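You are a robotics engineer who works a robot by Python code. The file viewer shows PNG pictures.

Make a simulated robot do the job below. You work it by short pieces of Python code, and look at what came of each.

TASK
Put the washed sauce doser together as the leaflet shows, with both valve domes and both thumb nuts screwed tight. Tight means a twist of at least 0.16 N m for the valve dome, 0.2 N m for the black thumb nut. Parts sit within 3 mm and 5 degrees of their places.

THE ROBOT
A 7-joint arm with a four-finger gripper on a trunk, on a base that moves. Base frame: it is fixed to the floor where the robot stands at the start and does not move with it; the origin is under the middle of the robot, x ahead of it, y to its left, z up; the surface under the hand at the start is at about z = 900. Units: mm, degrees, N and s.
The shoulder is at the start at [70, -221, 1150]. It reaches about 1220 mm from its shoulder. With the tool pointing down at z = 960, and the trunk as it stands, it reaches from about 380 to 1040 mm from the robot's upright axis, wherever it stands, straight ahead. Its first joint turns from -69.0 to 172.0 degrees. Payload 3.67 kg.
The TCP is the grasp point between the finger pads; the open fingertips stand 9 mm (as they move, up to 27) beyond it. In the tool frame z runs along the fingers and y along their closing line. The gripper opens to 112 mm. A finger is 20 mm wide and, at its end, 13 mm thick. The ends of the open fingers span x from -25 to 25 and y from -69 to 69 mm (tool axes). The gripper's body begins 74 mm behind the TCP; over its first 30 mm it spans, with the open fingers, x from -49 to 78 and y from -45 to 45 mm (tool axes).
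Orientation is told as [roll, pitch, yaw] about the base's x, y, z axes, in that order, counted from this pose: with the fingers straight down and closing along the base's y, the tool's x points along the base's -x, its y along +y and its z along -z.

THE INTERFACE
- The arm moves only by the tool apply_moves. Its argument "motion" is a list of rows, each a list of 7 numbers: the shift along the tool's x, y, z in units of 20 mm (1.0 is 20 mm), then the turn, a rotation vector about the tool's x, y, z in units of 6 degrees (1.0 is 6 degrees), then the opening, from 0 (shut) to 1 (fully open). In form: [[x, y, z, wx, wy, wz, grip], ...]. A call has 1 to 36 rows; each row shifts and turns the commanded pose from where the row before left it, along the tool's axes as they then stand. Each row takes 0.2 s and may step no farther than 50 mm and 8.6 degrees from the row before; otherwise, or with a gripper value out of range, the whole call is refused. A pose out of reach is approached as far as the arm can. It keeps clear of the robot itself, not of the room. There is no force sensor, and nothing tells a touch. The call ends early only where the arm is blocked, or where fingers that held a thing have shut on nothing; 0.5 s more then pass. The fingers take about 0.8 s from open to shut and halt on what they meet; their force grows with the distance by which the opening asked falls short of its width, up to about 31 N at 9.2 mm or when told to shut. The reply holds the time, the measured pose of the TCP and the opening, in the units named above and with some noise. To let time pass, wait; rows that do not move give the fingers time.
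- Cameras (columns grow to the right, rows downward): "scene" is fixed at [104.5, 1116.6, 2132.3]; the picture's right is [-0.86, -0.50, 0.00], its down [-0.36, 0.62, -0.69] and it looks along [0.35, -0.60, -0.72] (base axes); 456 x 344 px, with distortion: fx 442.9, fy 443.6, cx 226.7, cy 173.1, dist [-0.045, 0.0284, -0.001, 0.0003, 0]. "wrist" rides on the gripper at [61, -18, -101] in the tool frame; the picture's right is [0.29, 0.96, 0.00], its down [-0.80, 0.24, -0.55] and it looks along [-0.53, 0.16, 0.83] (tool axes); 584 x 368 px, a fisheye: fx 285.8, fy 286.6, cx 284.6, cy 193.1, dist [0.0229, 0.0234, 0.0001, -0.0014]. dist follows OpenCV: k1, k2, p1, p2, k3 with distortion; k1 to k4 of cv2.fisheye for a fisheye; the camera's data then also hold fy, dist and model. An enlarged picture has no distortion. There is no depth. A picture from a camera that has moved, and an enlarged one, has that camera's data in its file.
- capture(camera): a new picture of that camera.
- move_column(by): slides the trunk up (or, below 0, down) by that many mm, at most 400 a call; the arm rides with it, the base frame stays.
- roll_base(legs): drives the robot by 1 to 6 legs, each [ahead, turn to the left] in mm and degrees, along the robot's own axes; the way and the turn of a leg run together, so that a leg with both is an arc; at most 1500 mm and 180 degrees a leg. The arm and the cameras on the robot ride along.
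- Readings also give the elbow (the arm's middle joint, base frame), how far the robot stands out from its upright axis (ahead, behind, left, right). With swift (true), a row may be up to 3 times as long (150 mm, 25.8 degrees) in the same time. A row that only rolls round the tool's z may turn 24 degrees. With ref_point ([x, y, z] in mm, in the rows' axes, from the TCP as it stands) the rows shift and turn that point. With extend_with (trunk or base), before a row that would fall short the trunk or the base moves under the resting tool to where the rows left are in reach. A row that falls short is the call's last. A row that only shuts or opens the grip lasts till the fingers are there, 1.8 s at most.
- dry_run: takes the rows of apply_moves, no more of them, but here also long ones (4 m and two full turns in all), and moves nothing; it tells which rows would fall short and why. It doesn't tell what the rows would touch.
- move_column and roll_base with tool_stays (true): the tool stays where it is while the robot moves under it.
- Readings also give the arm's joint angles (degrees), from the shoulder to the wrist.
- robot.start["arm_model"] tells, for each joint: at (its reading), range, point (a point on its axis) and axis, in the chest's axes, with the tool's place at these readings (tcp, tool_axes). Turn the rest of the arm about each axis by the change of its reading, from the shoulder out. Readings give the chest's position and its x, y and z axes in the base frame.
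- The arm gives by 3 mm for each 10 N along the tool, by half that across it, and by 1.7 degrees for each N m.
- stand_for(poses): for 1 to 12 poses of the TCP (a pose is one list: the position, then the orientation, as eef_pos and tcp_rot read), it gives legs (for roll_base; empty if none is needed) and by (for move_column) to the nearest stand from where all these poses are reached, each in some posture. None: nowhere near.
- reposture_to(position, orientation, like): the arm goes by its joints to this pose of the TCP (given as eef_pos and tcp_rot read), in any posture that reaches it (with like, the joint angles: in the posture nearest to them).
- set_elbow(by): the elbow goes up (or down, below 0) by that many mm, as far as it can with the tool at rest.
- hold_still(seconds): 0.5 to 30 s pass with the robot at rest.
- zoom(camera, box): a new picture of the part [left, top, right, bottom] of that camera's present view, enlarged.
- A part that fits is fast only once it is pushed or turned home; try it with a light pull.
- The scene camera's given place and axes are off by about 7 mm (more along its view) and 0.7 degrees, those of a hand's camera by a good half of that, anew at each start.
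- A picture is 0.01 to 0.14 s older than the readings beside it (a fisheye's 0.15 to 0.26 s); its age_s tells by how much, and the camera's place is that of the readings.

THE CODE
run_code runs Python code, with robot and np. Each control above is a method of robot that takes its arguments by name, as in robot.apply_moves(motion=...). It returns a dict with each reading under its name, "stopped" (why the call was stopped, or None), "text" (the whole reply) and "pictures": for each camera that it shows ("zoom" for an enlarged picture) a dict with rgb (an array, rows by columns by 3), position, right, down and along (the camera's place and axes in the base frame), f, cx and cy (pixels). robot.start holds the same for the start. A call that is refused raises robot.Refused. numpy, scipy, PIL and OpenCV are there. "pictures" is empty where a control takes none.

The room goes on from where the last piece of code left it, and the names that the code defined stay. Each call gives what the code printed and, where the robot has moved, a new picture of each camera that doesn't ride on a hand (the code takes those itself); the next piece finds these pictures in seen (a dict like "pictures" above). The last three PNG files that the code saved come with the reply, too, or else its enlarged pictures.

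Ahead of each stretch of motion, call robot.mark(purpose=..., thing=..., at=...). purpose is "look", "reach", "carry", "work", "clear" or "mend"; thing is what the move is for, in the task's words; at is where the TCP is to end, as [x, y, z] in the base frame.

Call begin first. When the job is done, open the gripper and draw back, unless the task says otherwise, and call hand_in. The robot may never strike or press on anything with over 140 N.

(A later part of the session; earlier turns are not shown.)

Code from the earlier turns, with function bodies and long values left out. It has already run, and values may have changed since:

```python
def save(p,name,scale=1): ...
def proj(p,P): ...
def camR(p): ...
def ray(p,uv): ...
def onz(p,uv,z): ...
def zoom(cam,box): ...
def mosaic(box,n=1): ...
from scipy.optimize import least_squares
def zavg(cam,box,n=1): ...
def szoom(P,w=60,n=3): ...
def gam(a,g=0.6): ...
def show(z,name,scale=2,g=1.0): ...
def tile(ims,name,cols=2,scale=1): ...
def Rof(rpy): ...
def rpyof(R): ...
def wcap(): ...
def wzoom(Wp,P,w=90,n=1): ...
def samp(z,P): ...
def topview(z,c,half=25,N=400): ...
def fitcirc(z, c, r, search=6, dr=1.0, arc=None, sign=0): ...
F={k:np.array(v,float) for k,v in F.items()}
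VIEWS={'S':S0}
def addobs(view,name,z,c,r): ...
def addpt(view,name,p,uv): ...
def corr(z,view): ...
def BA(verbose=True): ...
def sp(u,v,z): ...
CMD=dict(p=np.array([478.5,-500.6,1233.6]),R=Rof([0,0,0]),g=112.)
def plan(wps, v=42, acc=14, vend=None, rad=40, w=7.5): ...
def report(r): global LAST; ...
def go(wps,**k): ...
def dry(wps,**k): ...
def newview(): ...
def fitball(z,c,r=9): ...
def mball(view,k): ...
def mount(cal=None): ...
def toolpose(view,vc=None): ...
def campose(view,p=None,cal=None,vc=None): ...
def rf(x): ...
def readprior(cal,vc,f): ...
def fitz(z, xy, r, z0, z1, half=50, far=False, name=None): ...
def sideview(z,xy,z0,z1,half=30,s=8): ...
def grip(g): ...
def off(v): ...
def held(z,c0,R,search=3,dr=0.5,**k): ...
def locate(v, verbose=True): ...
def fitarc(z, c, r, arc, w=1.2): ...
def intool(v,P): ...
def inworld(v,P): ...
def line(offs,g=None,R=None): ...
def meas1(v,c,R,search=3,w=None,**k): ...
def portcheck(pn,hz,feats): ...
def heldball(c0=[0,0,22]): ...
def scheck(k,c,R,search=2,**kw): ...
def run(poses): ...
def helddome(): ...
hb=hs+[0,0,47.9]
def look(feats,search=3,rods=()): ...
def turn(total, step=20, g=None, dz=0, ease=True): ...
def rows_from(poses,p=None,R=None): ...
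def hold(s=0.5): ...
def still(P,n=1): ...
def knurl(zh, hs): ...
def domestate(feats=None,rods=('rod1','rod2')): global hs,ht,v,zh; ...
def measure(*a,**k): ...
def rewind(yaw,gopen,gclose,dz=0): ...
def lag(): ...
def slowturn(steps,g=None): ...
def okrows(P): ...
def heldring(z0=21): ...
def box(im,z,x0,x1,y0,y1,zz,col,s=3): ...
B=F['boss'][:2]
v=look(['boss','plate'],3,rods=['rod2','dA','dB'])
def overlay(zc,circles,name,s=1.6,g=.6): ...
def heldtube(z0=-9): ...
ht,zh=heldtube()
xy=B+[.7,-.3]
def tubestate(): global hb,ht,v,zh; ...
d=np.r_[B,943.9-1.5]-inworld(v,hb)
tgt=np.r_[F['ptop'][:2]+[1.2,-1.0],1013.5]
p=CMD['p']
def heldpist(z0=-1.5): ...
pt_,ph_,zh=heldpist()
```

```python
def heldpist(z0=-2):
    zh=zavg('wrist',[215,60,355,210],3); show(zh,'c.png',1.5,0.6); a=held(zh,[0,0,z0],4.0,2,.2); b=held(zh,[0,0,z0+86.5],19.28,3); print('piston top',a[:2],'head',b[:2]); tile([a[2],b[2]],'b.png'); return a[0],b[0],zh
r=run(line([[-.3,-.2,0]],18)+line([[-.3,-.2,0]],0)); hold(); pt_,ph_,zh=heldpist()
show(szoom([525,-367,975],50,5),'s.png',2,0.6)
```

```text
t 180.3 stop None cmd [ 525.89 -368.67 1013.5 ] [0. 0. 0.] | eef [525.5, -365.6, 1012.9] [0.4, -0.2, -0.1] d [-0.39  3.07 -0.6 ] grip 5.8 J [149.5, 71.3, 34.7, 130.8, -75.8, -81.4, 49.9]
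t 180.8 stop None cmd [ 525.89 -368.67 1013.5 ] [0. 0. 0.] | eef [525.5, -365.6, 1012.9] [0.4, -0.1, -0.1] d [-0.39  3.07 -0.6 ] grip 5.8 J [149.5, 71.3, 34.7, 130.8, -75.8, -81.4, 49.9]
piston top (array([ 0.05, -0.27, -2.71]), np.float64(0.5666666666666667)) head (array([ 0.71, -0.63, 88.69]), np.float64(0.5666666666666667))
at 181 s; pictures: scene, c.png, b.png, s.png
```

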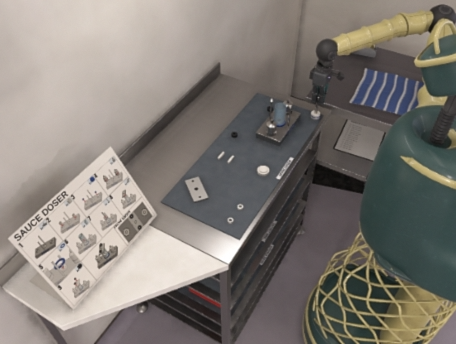

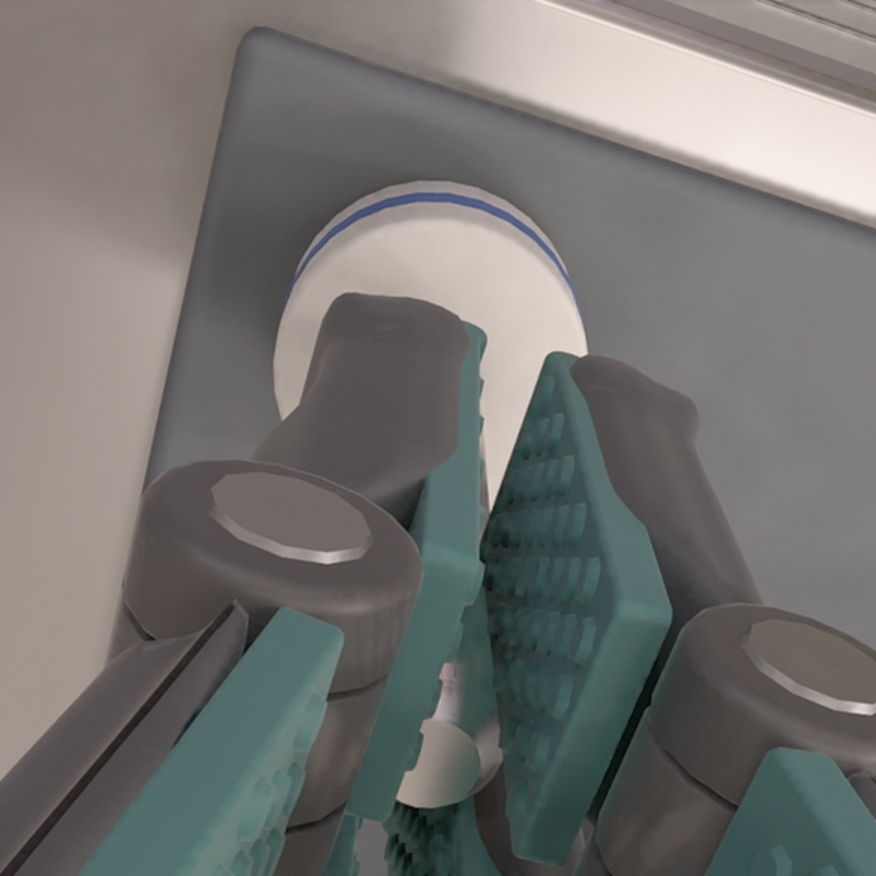

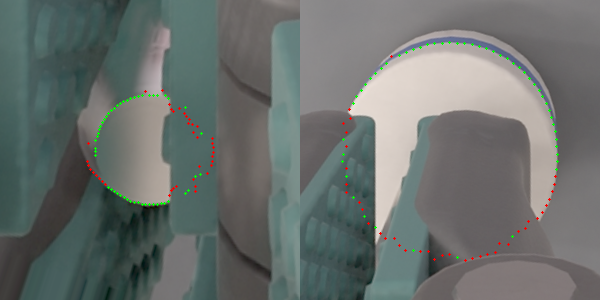

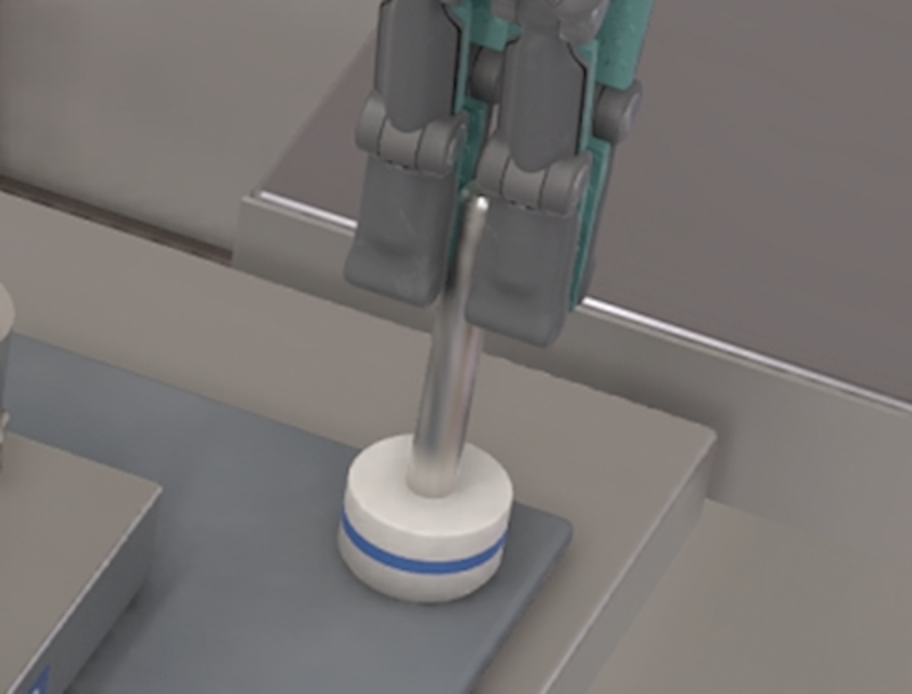

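```python
print('low edge on mat',fitarc(corr(zh,'T'),[0.8,-.8,103.8],19.3,[(-70,40)]))
robot.mark(purpose='carry',thing='piston',at=[631.1,-219.2,1058])
xy=B+[1.2,-.3]; p=CMD['p']; r=go([([p[0],p[1],1150],0,None),([590,-290,1172],0,None),(np.r_[xy,1172],0,None),(np.r_[xy,1134],0,None)],acc=10,vend=4,rad=30); hold()
F['tubeP']=np.r_[631.16,-218.6,1023.65,24.96]; F['tubePi']=np.r_[631.16,-218.6,1023.65,19.86]
def piststate():
    global v,zh,hb
    v=look(['nut1','nut2','dA','dB','plate','w1','w2'],3,rods=['rod2','rod1'])
    zh=zavg('wrist',[225,50,345,170],3); show(zh,'c.png',1.5,0.6)
    a=fitarc(corr(zh,'T'),[0.5,-.5,103.8],19.3,[(-70,40)],w=1.0); print('low edge',a); hb=np.r_[a[0],105.8]
    t=fitarc(corr(zh,v),F['tubeP'],24.96,[(110,280)]); print('bottom',inworld(v,hb),'tube rim',t); F['tubeP'][:2]=t[0]
    overlay(corr(zh,v),[(inworld(v,hb-[0,0,2]),19.3),(F['tubeP'],24.96)],'c.png',2)
piststate(); show(VIEWS[v],'a.png'); show(szoom([631,-219,1040],50,5),'s.png',2,0.6)
```

```text
low edge on mat (array([-0.1 , -0.43]), np.float64(0.96))
t 184.2 stop None cmd [ 632.32 -219.53 1134.  ] [0. 0. 0.] | eef [632.3, -218.1, 1135.4] [0.1, 0.2, 0.0] d [-0.02  1.43  1.4 ] grip 5.3 J [143.3, 45.5, 48.0, 115.0, -57.7, -77.6, 52.4]
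t 184.7 stop None cmd [ 632.32 -219.53 1134.  ] [0. 0. 0.] | eef [632.2, -218.1, 1135.7] [0.1, 0.2, 0.0] d [-0.12  1.43  1.7 ] grip 5.3 J [143.3, 45.5, 48.0, 115.1, -57.7, -77.6, 52.4]
  nut2 [ 714.23 -305.9   924.53] 4.31 0.97 [ 0.1  -0.33]  | dA [ 631.14 -141.54 1009.05] 5.5 1.0 [-0.05 -0.24]  | dB [ 630.94 -297.37 1009.02] 5.49 0.9 [-0.13 -0.12]  | plate [740.23 249.23 917.58] 7.11 0.86 [ 0.07 -1.38]  | w1 [561.21 239.25 915.86] 10.0 0.98 [ 0.35 -1.48]  | w2 [561.24 309.02 915.86] 10.0 0.94 [ 0.52 -1.48] 
  
W49 offset [-0.67  1.12  1.97  0.11  0.21  0.03] sd [0.16 0.12 0.2  0.03 0.05 0.02] cost 2.5 readings [-0.83  1.21  1.95  0.04  0.19 -0.01]
low edge (array([-0.18, -0.38]), np.float64(0.76))
bottom [ 631.45 -218.58 1030.17] tube rim (array([ 631.33, -219.32]), np.float64(0.82))
at 185 s; pictures: scene, c.png, a.png, s.png
```

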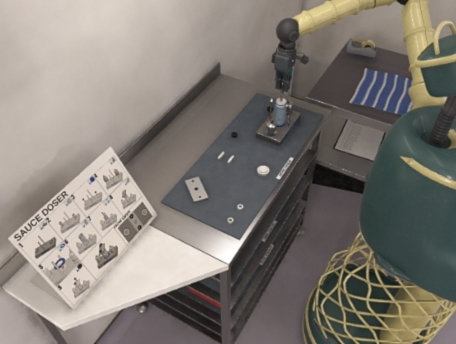

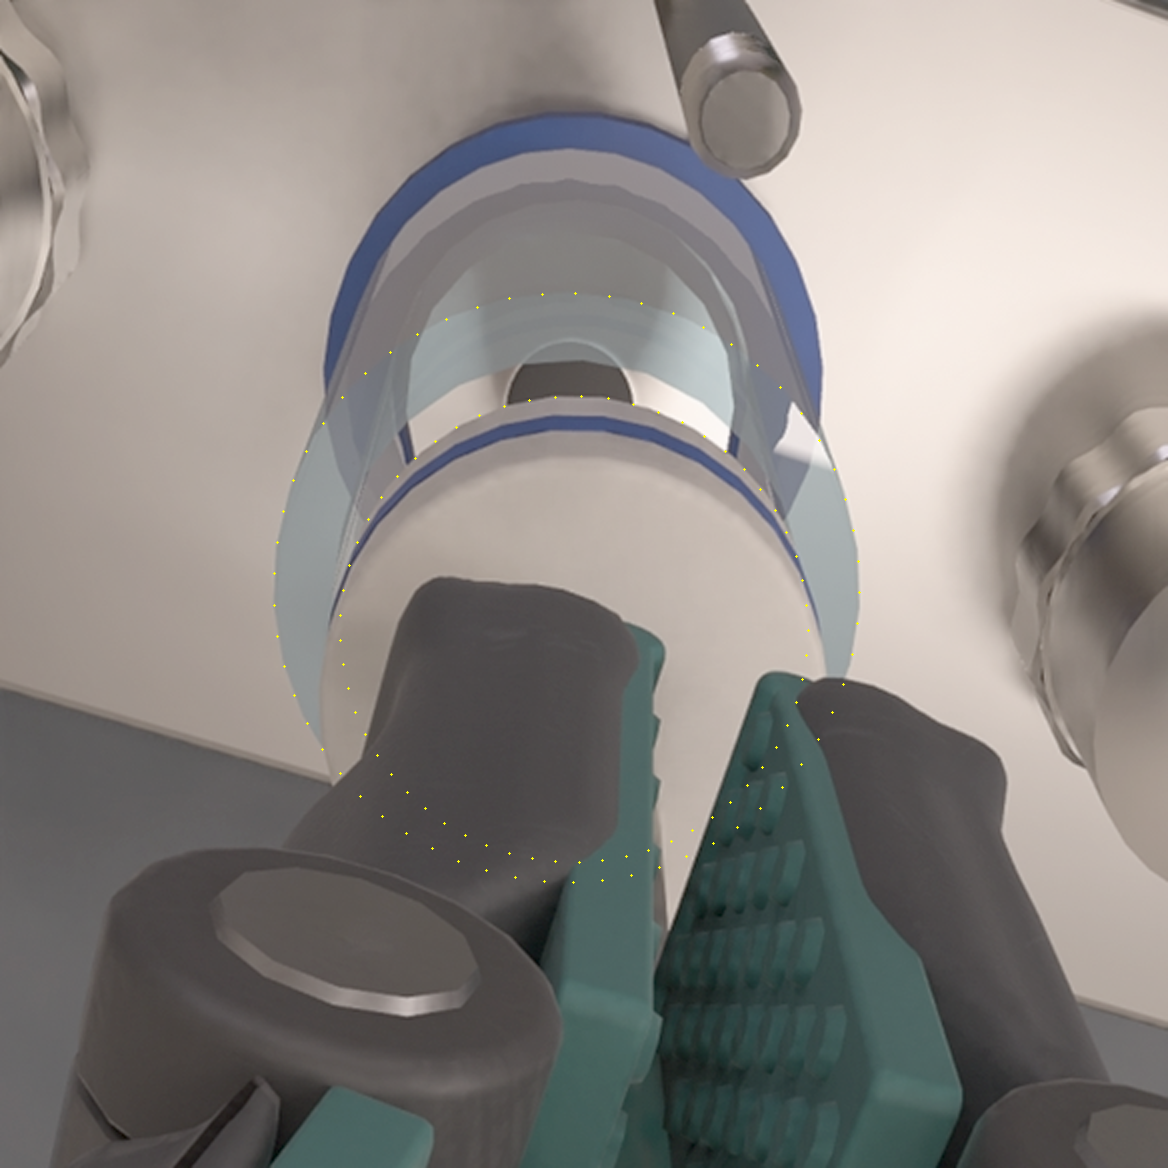

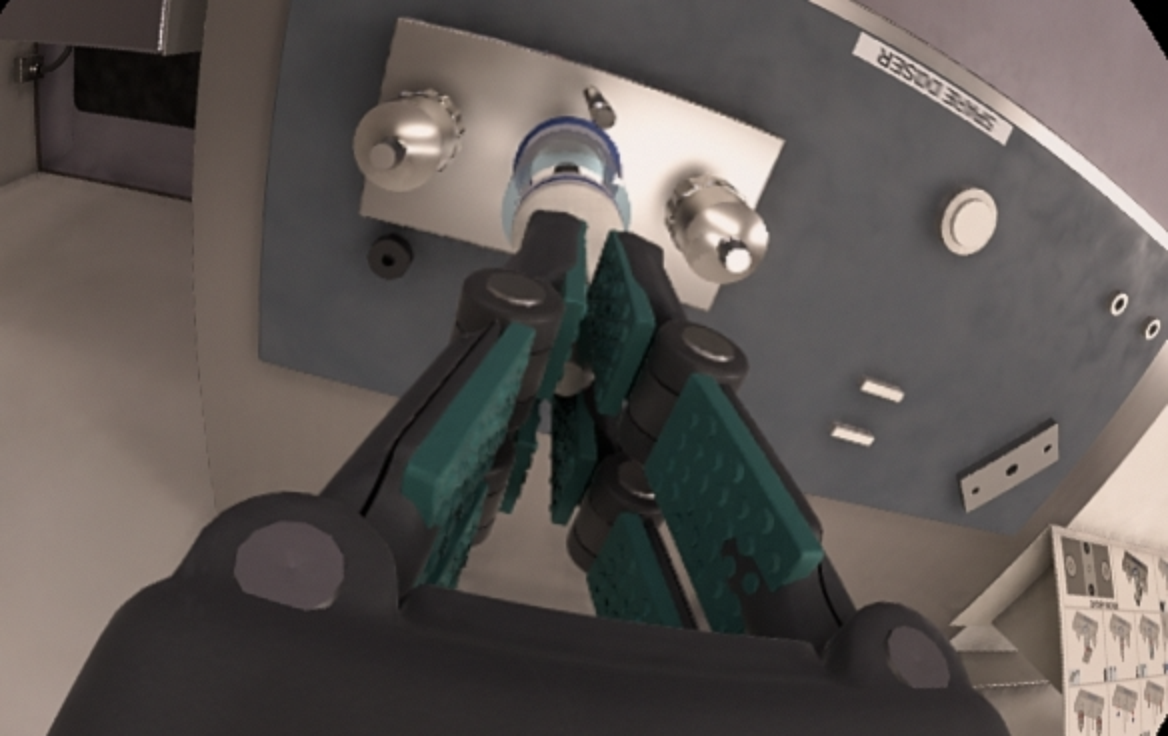

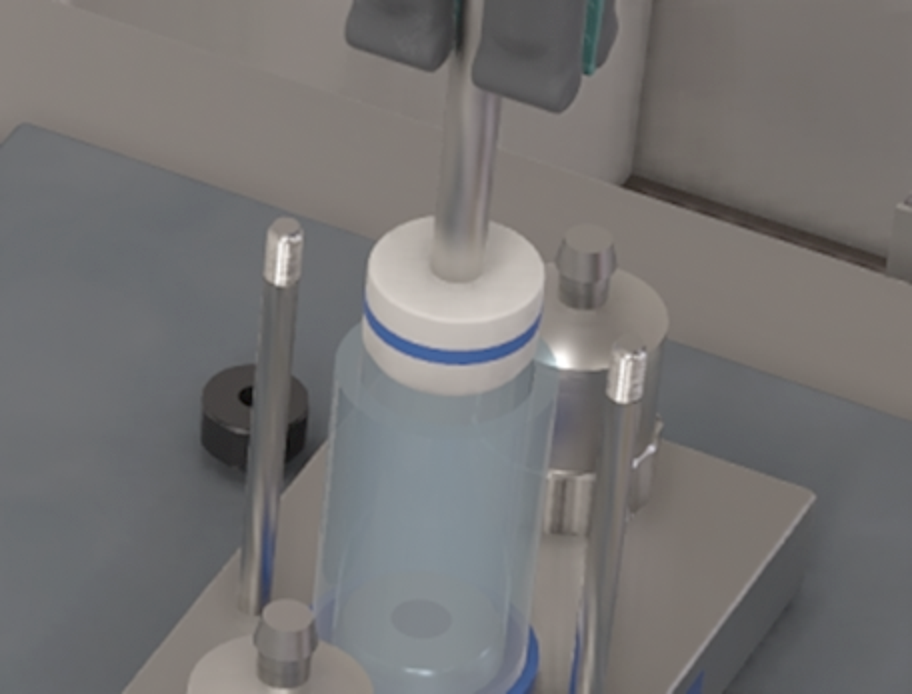

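```python
r=run(line([[-.1,-.75,-z] for z in (1.5,3.5,5.5,7.5,9.5,12,15,18)])); hold()
v=look(['nut2','dA','dB','plate','w1','w2'],3); print(inworld(v,hb))
zh=zavg('wrist',[215,60,355,210],3); print(held(zh,[0,0,-2.5],4.0,1,.2)[:2]); show(zh,'c.png',1.5,.6); show(szoom([631,-219,1010],56,5),'s.png',2,0.6)
```

```text
t 186.7 stop None cmd [ 632.22 -220.28 1116.  ] [0. 0. 0.] | eef [631.4, -217.2, 1117.3] [0.1, 0.2, 0.0] d [-0.82  3.08  1.3 ] grip 5.3 J [141.8, 45.7, 47.7, 115.8, -59.2, -76.3, 53.1]
t 187.2 stop None cmd [ 632.22 -220.28 1116.  ] [0. 0. 0.] | eef [631.1, -216.9, 1117.6] [0.1, 0.2, 0.0] d [-1.12  3.38  1.6 ] grip 5.3 J [141.9, 45.7, 47.7, 115.9, -59.2, -76.3, 53.2]
  nut2 [ 713.66 -305.14  924.53] 4.32 0.94 [-0.47  0.43]  | dA [ 630.53 -140.71 1009.05] 5.49 1.0 [-0.66  0.59]  | dB [ 630.29 -296.71 1009.02] 5.49 0.92 [-0.78  0.54]  | plate [739.75 250.36 917.58] 7.11 0.92 [-0.42 -0.25]  | w1 [560.59 240.38 915.86] 10.0 0.99 [-0.27 -0.36] 
W50 offset [-0.24  2.12  1.51  0.06  0.23  0.03] sd [0.14 0.12 0.18 0.03 0.05 0.02] cost 5.2 readings [-1.04  2.99  1.61  0.01  0.22 -0.01]
[ 631.73 -218.44 1011.71]
(array([ 0.16, -0.34, -2.91]), np.float64(0.5666666666666667))
at 187 s; pictures: scene, b.png, c.png, s.png
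```

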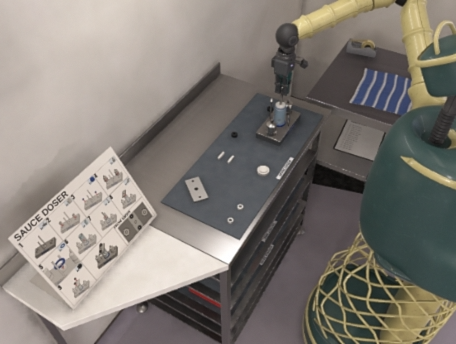

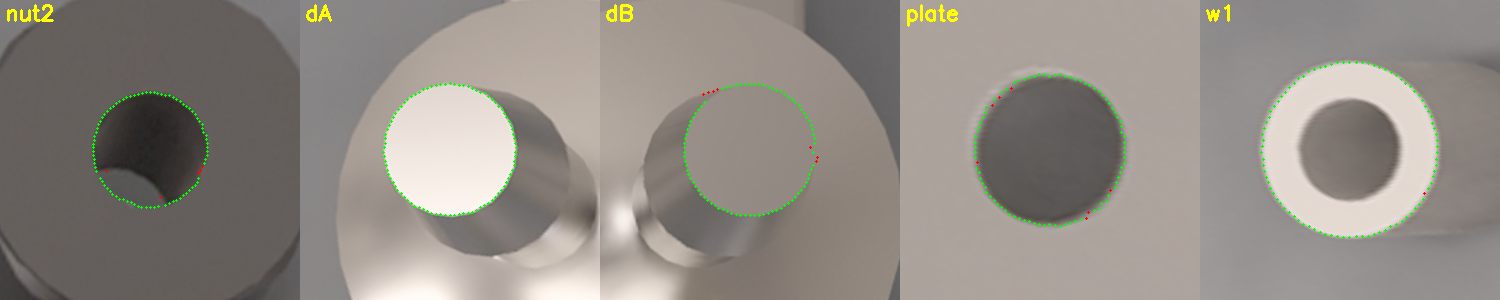

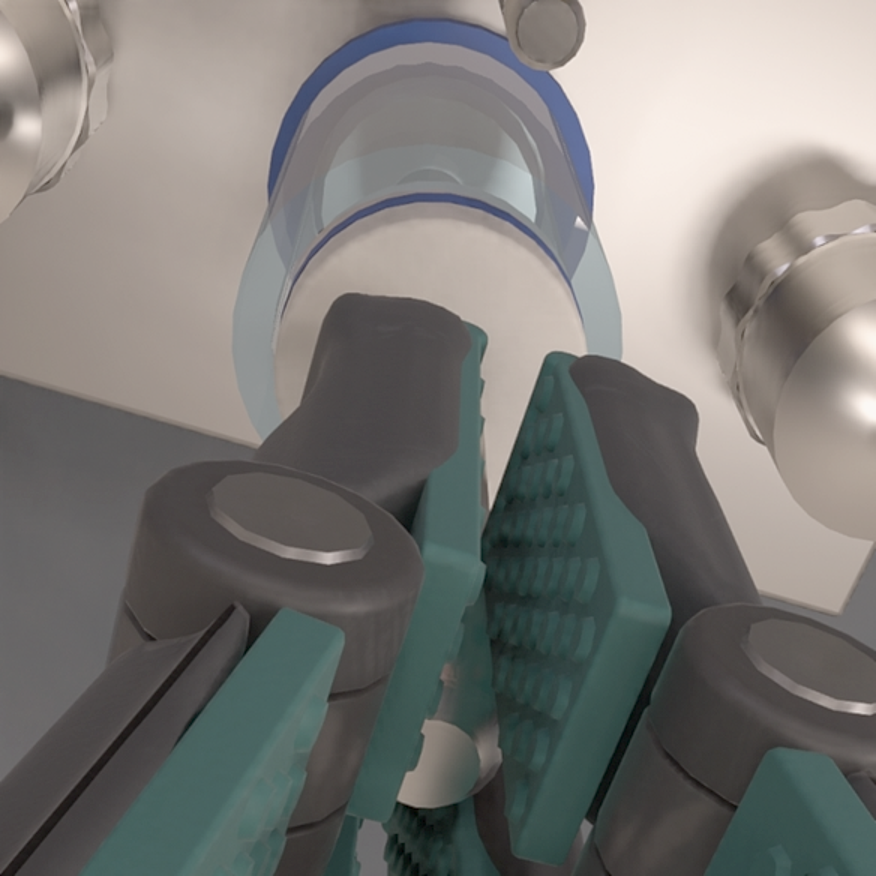

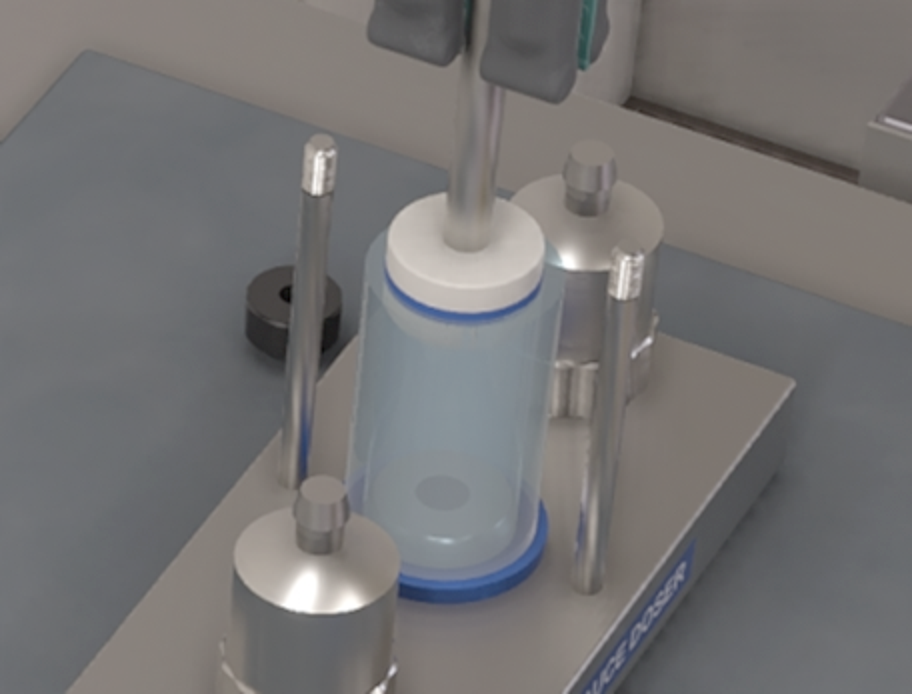

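```python
r=run(line([[-.4,-.6,-z] for z in (3,8,14,21,28,35,42,48,53,57,59.5,61.3)])); hold()
v=look(['nut2','dA','dB','plate','w1'],3,rods=['rod2']); print(inworld(v,hb))
zh=zavg('wrist',[215,60,355,210],3); print(held(zh,[0,0,-2.5],4.0,1,.2)[:2]); show(zh,'c.png',1.5,.6); show(szoom([631,-219,1000],56,5),'s.png',2,0.6)
```

```text
t 189.8 stop None cmd [ 631.82 -220.88 1054.7 ] [0. 0. 0.] | eef [631.2, -219.2, 1056.7] [0.1, 0.1, 0.0] d [-0.62  1.68  2.  ] grip 5.3 J [138.7, 45.7, 45.0, 118.4, -63.4, -71.0, 55.0]
t 190.3 stop None cmd [ 631.82 -220.88 1054.7 ] [0. 0. 0.] | eef [631.3, -219.3, 1056.7] [0.1, 0.1, 0.0] d [-0.52  1.58  2.  ] grip 5.3 J [138.7, 45.7, 45.0, 118.4, -63.4, -71.0, 55.0]
  nut2 [ 714.59 -306.43  924.53] 4.31 0.9 [ 0.45 -0.86]  | dA [ 631.44 -142.06 1009.05] 5.47 1.0 [ 0.25 -0.76]  | dB [ 631.21 -297.75 1009.02] 5.48 0.92 [ 0.14 -0.5 ]  | plate [740.43 247.65 917.58] 7.08 0.84 [ 0.27 -2.97] 
  
W51 offset [-1.12  2.05  2.27  0.15  0.16  0.06] sd [0.1  0.09 0.14 0.03 0.05 0.02] cost 4.1 readings [-0.93  1.72  2.23  0.05  0.11 -0.01]
[ 630.59 -218.92  951.17]
(array([ 0.28, -0.38, -3.09]), np.float64(0.5777777777777777))
at 190 s; pictures: scene, r.png, c.png, s.png
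```

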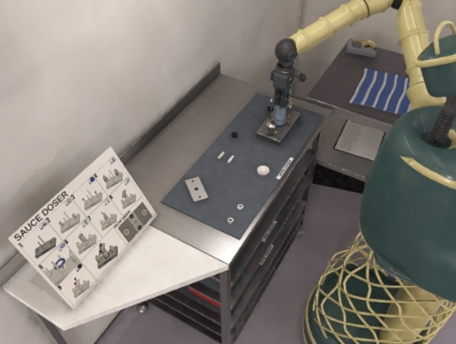

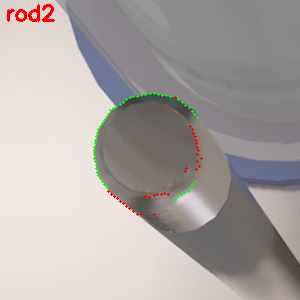

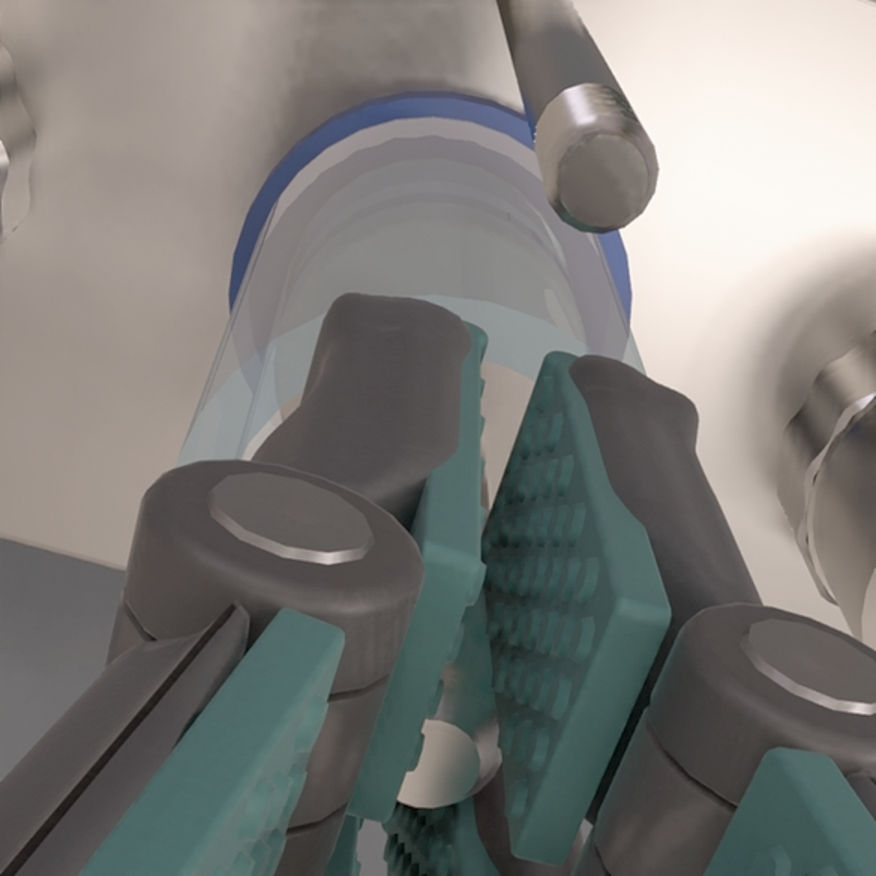

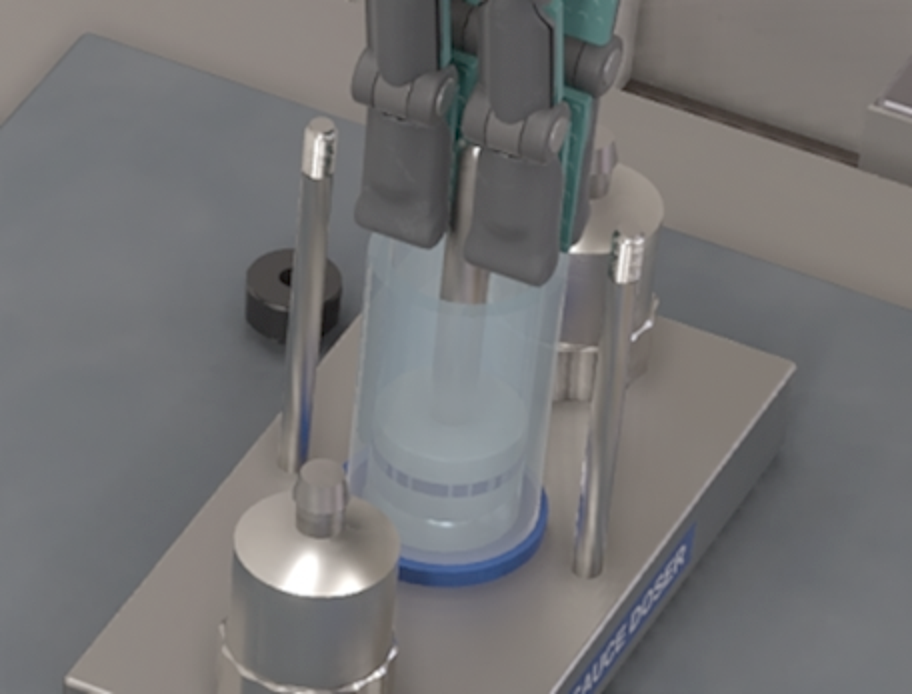

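```python
robot.mark(purpose='clear',thing='piston',at=[631,-219,1105])
r=run(line([[0.3,0,0]],36))
e=F['ph1'][:2]-F['ph2'][:2]; PY=np.degrees(np.arctan2(e[1],e[0])); print(PY)
tgt=np.r_[F['plate'][:2]+[1.2,-1.5],936]
robot.mark(purpose='reach',thing='top plate',at=tgt.tolist())
p=CMD['p']; r=go([([p[0],p[1],1112],0,40),([660,-100,1112],-8,56),(np.r_[tgt[:2],1010],PY,76),(tgt,PY,76)],acc=12,vend=6,rad=28); hold()
def heldplate(z0=18):
    zh=zavg('wrist',[165,10,405,250],3); show(zh,'c.png',1.5,0.7); out=[]
    for c0,R_,box in (([0,0,z0],7.12,[240,115,330,205]),([42,0,z0],4.74,[260,35,350,125]),([-42,0,z0],4.74,[225,180,315,270])):
        a=held(zavg('wrist',box,3),c0,R_,4,.3); out.append(a); print(a[:2])
    tile([a[2] for a in out],'b.png',3); return [a[0] for a in out]
H=heldplate()
scheck('piston top',np.r_[B,1060],4.0);
```

```text
t 191.0 stop None cmd [ 632.12 -220.88 1054.7 ] [0. 0. 0.] | eef [631.5, -219.2, 1056.1] [0.2, 0.2, 0.0] d [-0.62  1.68  1.4 ] grip 35.9 J [138.6, 45.7, 44.9, 118.3, -63.4, -70.9, 54.9]
-38.6913504443391
t 195.2 stop None cmd [741.37 249.11 936.  ] [  0.     0.   -38.69] | eef [740.3, 250.8, 937.4] [-0.1, 0.0, -38.7] d [-1.07  1.69  1.4 ] grip 74.4 J [119.4, -8.3, 50.1, 78.7, -46.4, -59.7, 102.5]
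t 195.7 stop None cmd [741.37 249.11 936.  ] [  0.     0.   -38.69] | eef [740.2, 250.7, 937.6] [-0.1, 0.0, -38.7] d [-1.17  1.59  1.6 ] grip 74.4 J [119.4, -8.3, 50.1, 78.7, -46.4, -59.7, 102.5]
(array([ 0.21,  0.62, 18.68]), np.float64(1.0))
(array([41.99,  0.35, 17.46]), np.float64(1.0))
(array([-41.27,   0.67,  18.74]), np.float64(1.0))
piston top [ 630.17 -217.86 1060.  ] 3.96 0.6
at 196 s; pictures: scene, c.png, b.png
```

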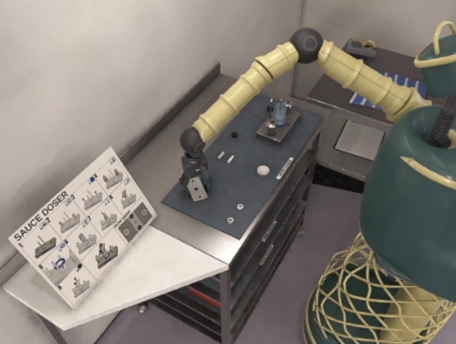

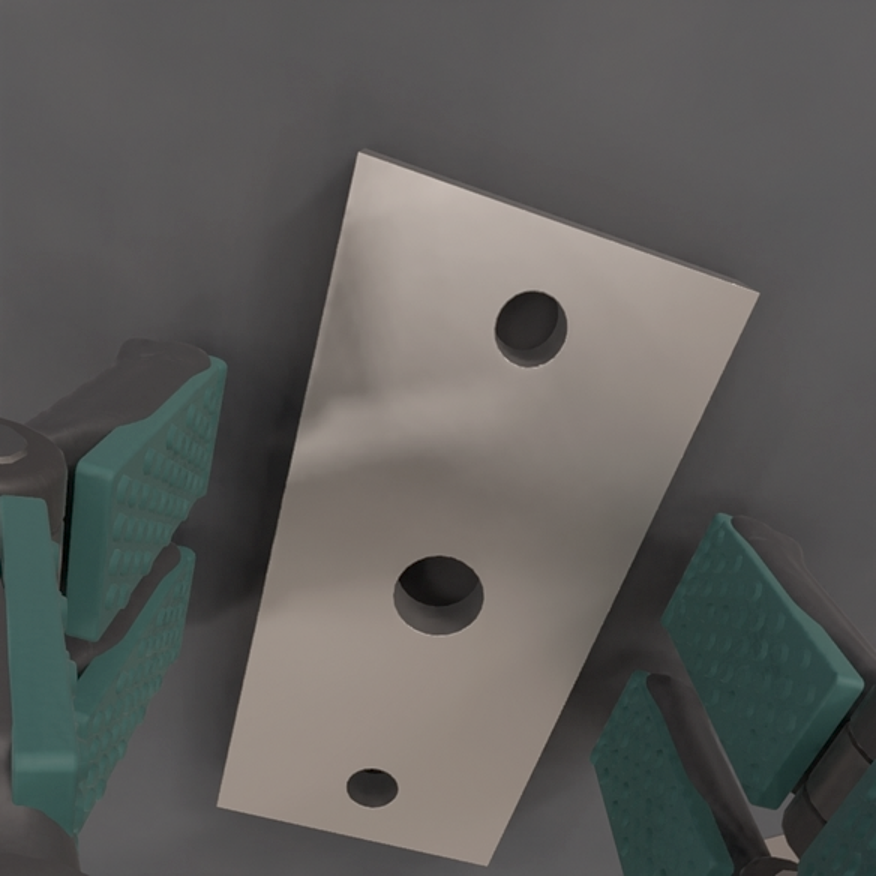

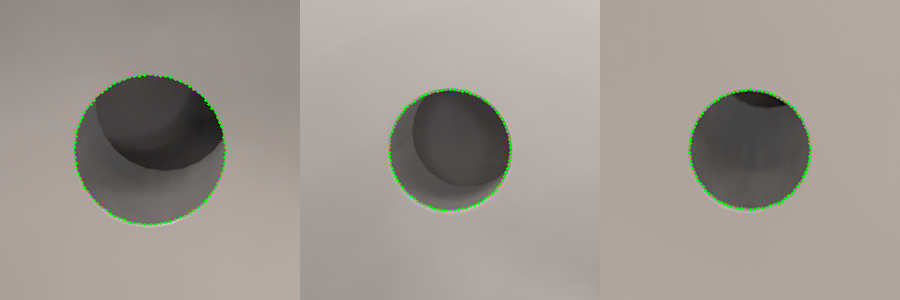

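```python
def platepose(H):
    cp=mount()[0]; D=[(h-cp)/np.linalg.norm(h-cp) for h in H]
    def pts(x):
        u=np.array([1,x[3],x[4]]); u/=np.linalg.norm(u); return [x[:3],x[:3]+41.98*u,x[:3]-41.98*u]
    o=least_squares(lambda x:np.concatenate([np.cross(p-cp,d) for p,d in zip(pts(x),D)]),np.r_[H[0],0,0]); print('plate in tool',o.x[:3],'yaw,pitch',np.degrees(o.x[3:])); return pts(o.x)
platepose(H)
d=CMD['R']@np.array([0,.8,1.5])
r=run(line([d],62)+line([d],0))
robot.mark(purpose='carry',thing='top plate',at=[631.1,-219.2,1052])
xy=B+[.8,-1.3]; p=CMD['p']; r=go([([p[0],p[1],1030],PY+2,None),([650,-120,1112],-4,None),(np.r_[xy,1114],0,None),(np.r_[xy,1092],0,None)],acc=10,vend=4,rad=25); hold()
F['ptopP']=np.r_[630.4,-218.5,1060,4.0]
def platestate():
    global v,H,HW
    v=look(['nut1','nut2','dA','dB','w1','w2'],3); H=platepose(heldplate(18.5)); HW=[inworld(v,h+[0,0,10]) for h in H]; print('holes (underside)',HW,'\nrods',F['rod2'],F['rod1'])
platestate(); show(szoom([631,-219,1040],56,5),'s.png',2,0.6)
```

```text
plate in tool [-0.33  0.77 19.74] yaw,pitch [-0.13 -0.29]
t 196.7 stop None cmd [741.87 249.74 934.5 ] [  0.     0.   -38.69] | eef [741.5, 253.2, 936.1] [-0.2, 0.0, -38.7] d [-0.37  3.46  1.6 ] grip 53.9 J [119.3, -8.5, 50.0, 78.3, -46.3, -59.8, 102.3]
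t 201.3 stop None cmd [ 631.92 -220.53 1092.  ] [0. 0. 0.] | eef [631.1, -219.5, 1094.3] [0.0, 0.0, -0.1] d [-0.82  1.03  2.3 ] grip 53.9 J [140.9, 46.0, 46.5, 117.1, -61.0, -74.2, 53.8]
t 201.8 stop None cmd [ 631.92 -220.53 1092.  ] [0. 0. 0.] | eef [630.9, -219.2, 1094.4] [0.1, 0.0, -0.1] d [-1.02  1.33  2.4 ] grip 53.9 J [140.9, 46.0, 46.5, 117.1, -61.0, -74.2, 53.8]
  dA [ 631.11 -140.37 1009.05] 5.47 0.68 [-0.08  0.93]  | dB [ 630.69 -295.91 1009.02] 5.47 0.9 [-0.38  1.34]  | w1 [561.58 241.08 915.86] 10.01 0.99 [0.73 0.34] 
W52 offset [-0.76 -0.08  2.55  0.05  0.03  0.08] sd [0.14 0.11 0.19 0.03 0.07 0.03] cost 4.6 readings [-0.91  1.14  2.24  0.06  0.02 -0.01]
(array([ 0.96, -0.44, 17.08]), np.float64(0.9888888888888889))
(array([42.72, -0.66, 15.24]), np.float64(0.9111111111111111))
(array([-40.25,  -0.53,  16.97]), np.float64(1.0))
plate in tool [ 0.26 -0.24 18.45] yaw,pitch [ 0.04 -0.31]
holes (underside) [array([ 630.89, -220.82, 1066.11]), array([ 588.91, -220.84, 1066.36]), array([ 672.87, -220.79, 1065.86])] 
rods [ 589.15 -219.26 1047.74    3.  ] [ 673.1  -219.19 1047.74    3.  ]
at 202 s; pictures: scene, c.png, b.png, s.png
```

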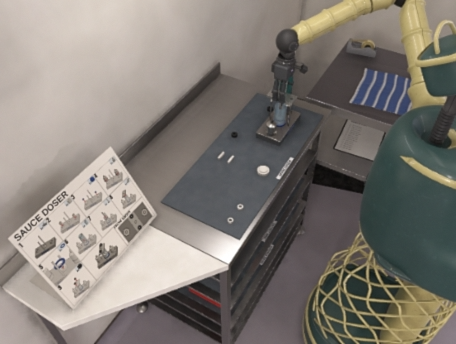

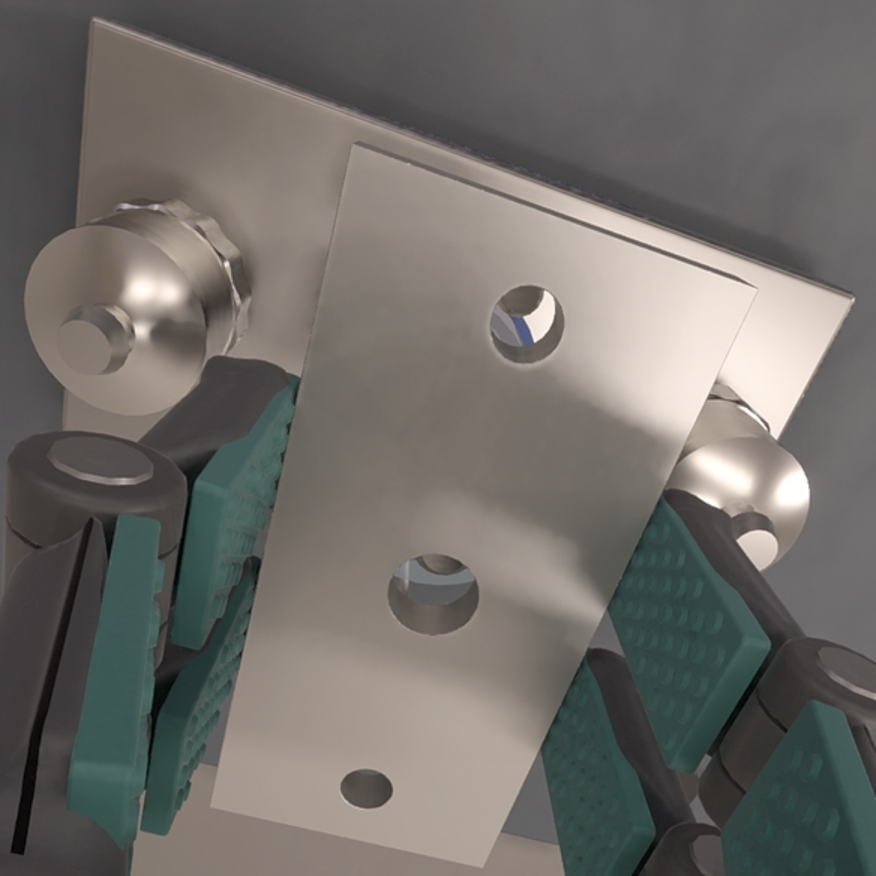

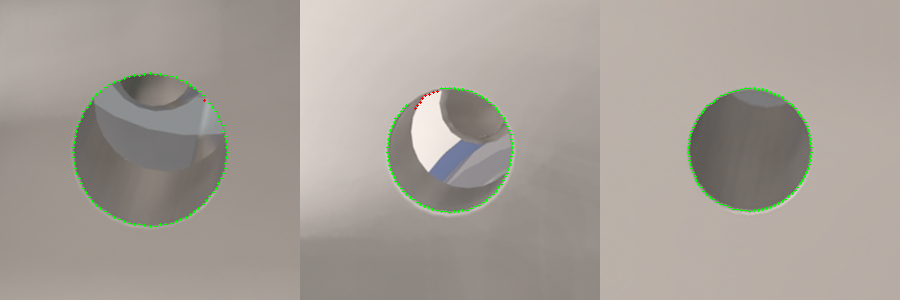

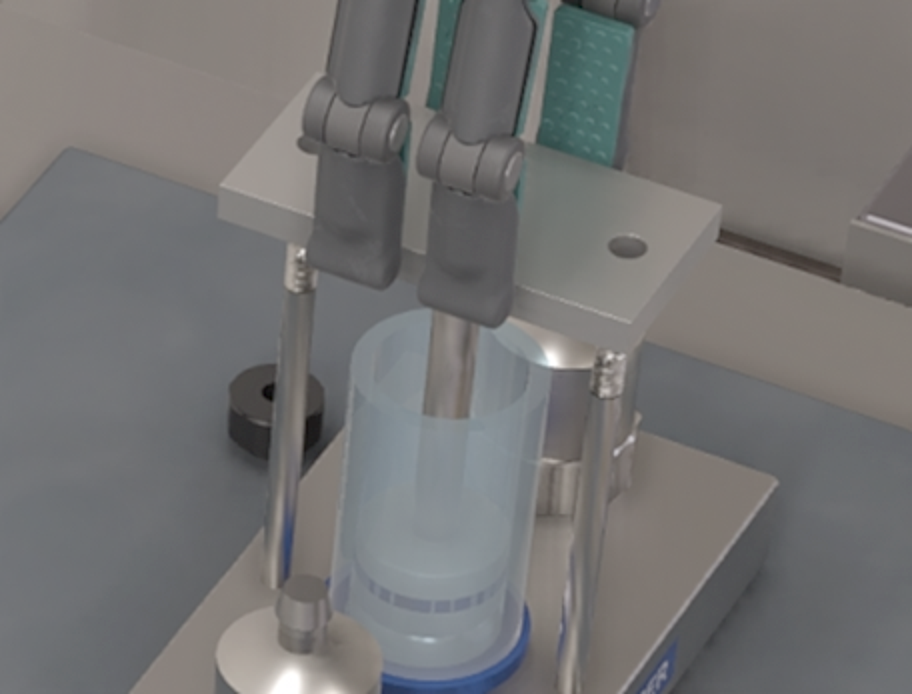

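```python
d=np.r_[B,1049.7]-HW[0]
r=run(line([[d[0]*a,d[1]*a,d[2]*k] for a,k in ((.7,.06),(1,.18),(1,.32),(1,.48),(1,.66),(1,.84),(1,.95),(1,1))])); hold()
v=look(['dA','dB','w1','w2'],3); HW=[inworld(v,h+[0,0,10]) for h in H]; print(HW); H2=heldplate(18.5)
```

```text
t 203.8 stop None cmd [ 632.16 -218.93 1075.59] [0. 0. 0.] | eef [632.7, -215.7, 1076.8] [0.1, 0.0, -0.1] d [0.54 3.23 1.21] grip 53.9 J [139.4, 45.7, 46.4, 117.6, -62.3, -72.9, 54.7]
t 204.3 stop None cmd [ 632.16 -218.93 1075.59] [0. 0. 0.] | eef [632.6, -215.7, 1076.8] [0.0, 0.0, -0.1] d [0.44 3.23 1.21] grip 53.9 J [139.4, 45.7, 46.4, 117.6, -62.3, -72.8, 54.7]
  dA [ 630.54 -140.96 1009.05] 5.47 0.6 [-0.65  0.34]  | dB [ 630.2  -296.64 1009.02] 5.48 0.92 [-0.87  0.61] 
W53 offset [ 0.41  2.58  1.38 -0.09 -0.01  0.02] sd [0.13 0.15 0.17 0.07 0.07 0.05] cost 3.0 readings [-0.23  3.24  1.18 -0.07  0.01 -0.02]
[array([ 632.31, -216.63, 1048.52]), array([ 590.33, -216.62, 1048.75]), array([ 674.28, -216.65, 1048.3 ])]
(array([ 0.86, -0.41, 17.3 ]), np.float64(0.9777777777777777))
(array([42.71, -0.65, 15.31]), np.float64(0.8444444444444444))
(array([-40.25,  -0.54,  16.97]), np.float64(1.0))
at 204 s; pictures: scene, a.png, c.png, b.png
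```

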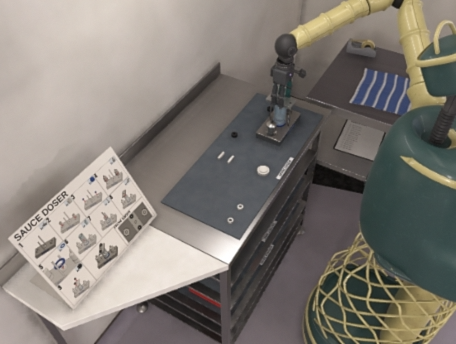

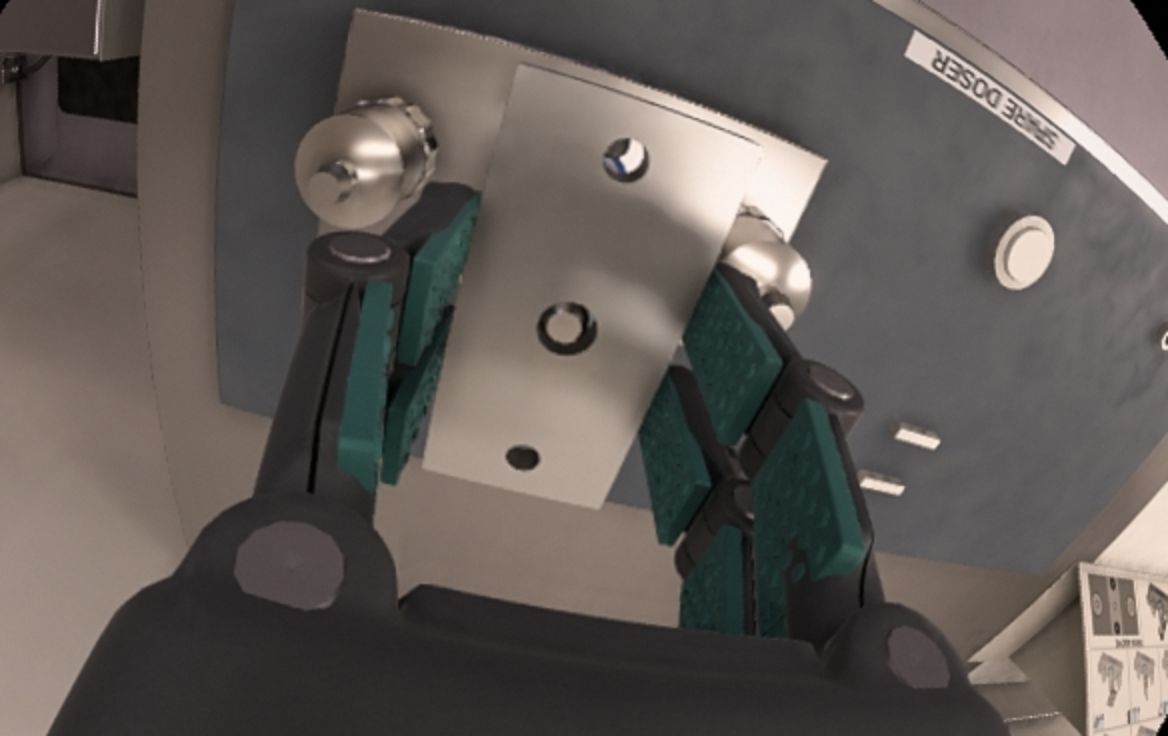

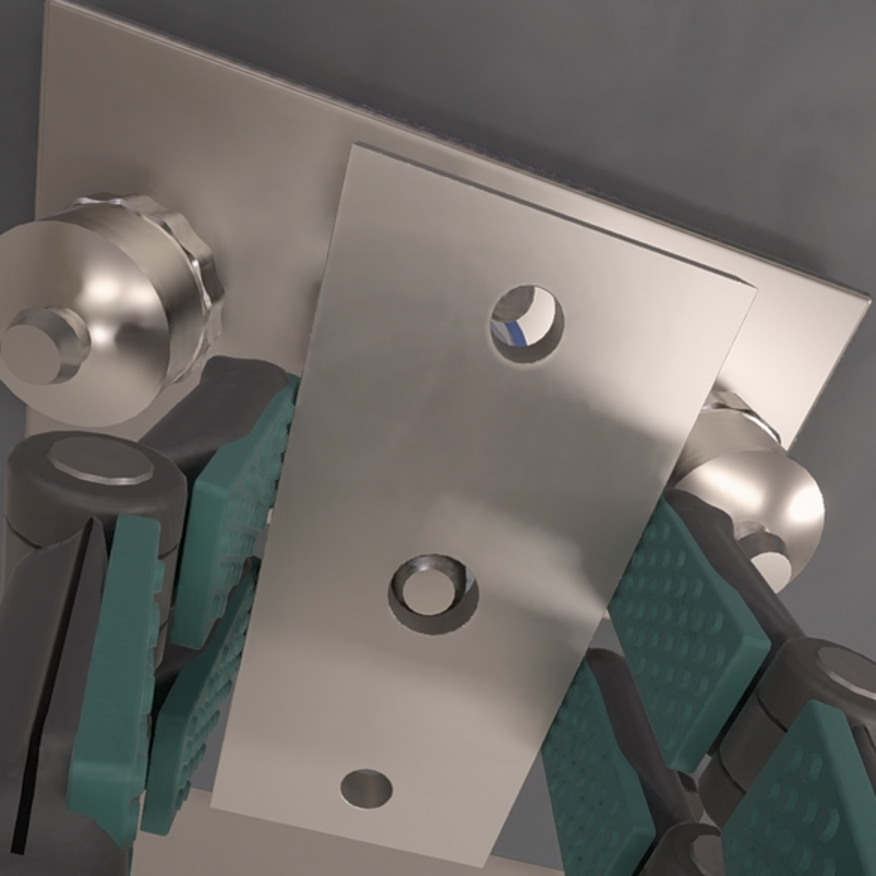

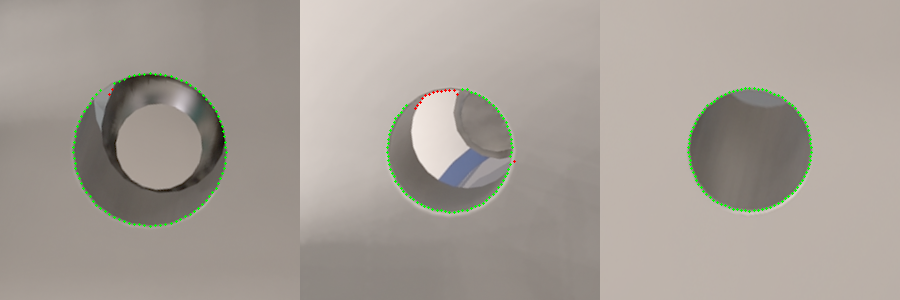

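```python
def platepos():
    global v,HW
    v=look(['dA','dB','w1','w2'],3); HW=[inworld(v,h+[0,0,10]) for h in H]; print(HW)
d=np.r_[B,1049]-HW[0]
r=run(line([d*.5,d*.9])); hold(); platepos(); H2=heldplate(18.5)
```

```text
t 205.0 stop None cmd [ 631.09 -221.27 1076.02] [0. 0. 0.] | eef [631.6, -217.8, 1076.7] [0.1, 0.0, -0.1] d [0.51 3.47 0.68] grip 53.9 J [139.6, 46.0, 46.3, 117.8, -62.4, -72.9, 54.6]
t 205.5 stop None cmd [ 631.09 -221.27 1076.02] [0. 0. 0.] | eef [631.6, -217.8, 1076.8] [0.1, 0.0, -0.1] d [0.51 3.47 0.78] grip 53.9 J [139.6, 46.0, 46.3, 117.8, -62.4, -72.9, 54.6]
  dB [ 630.38 -296.37 1009.02] 5.47 0.91 [-0.69  0.88] 
W54 offset [ 0.37  2.6   1.03  0.   -0.01 -0.02] sd [0.23 0.22 0.47 0.07 0.07 0.07] cost 3.1 readings [-0.11  3.5   0.67  0.03  0.   -0.04]
[array([ 631.21, -218.9 , 1048.61]), array([ 589.23, -218.86, 1048.83]), array([ 673.18, -218.95, 1048.38])]
(array([ 0.75, -0.4 , 17.48]), np.float64(0.9222222222222223))
(array([42.71, -0.67, 15.17]), np.float64(0.8777777777777778))
(array([-40.24,  -0.53,  16.97]), np.float64(1.0))
at 205 s; pictures: scene, a.png, c.png, b.png
```

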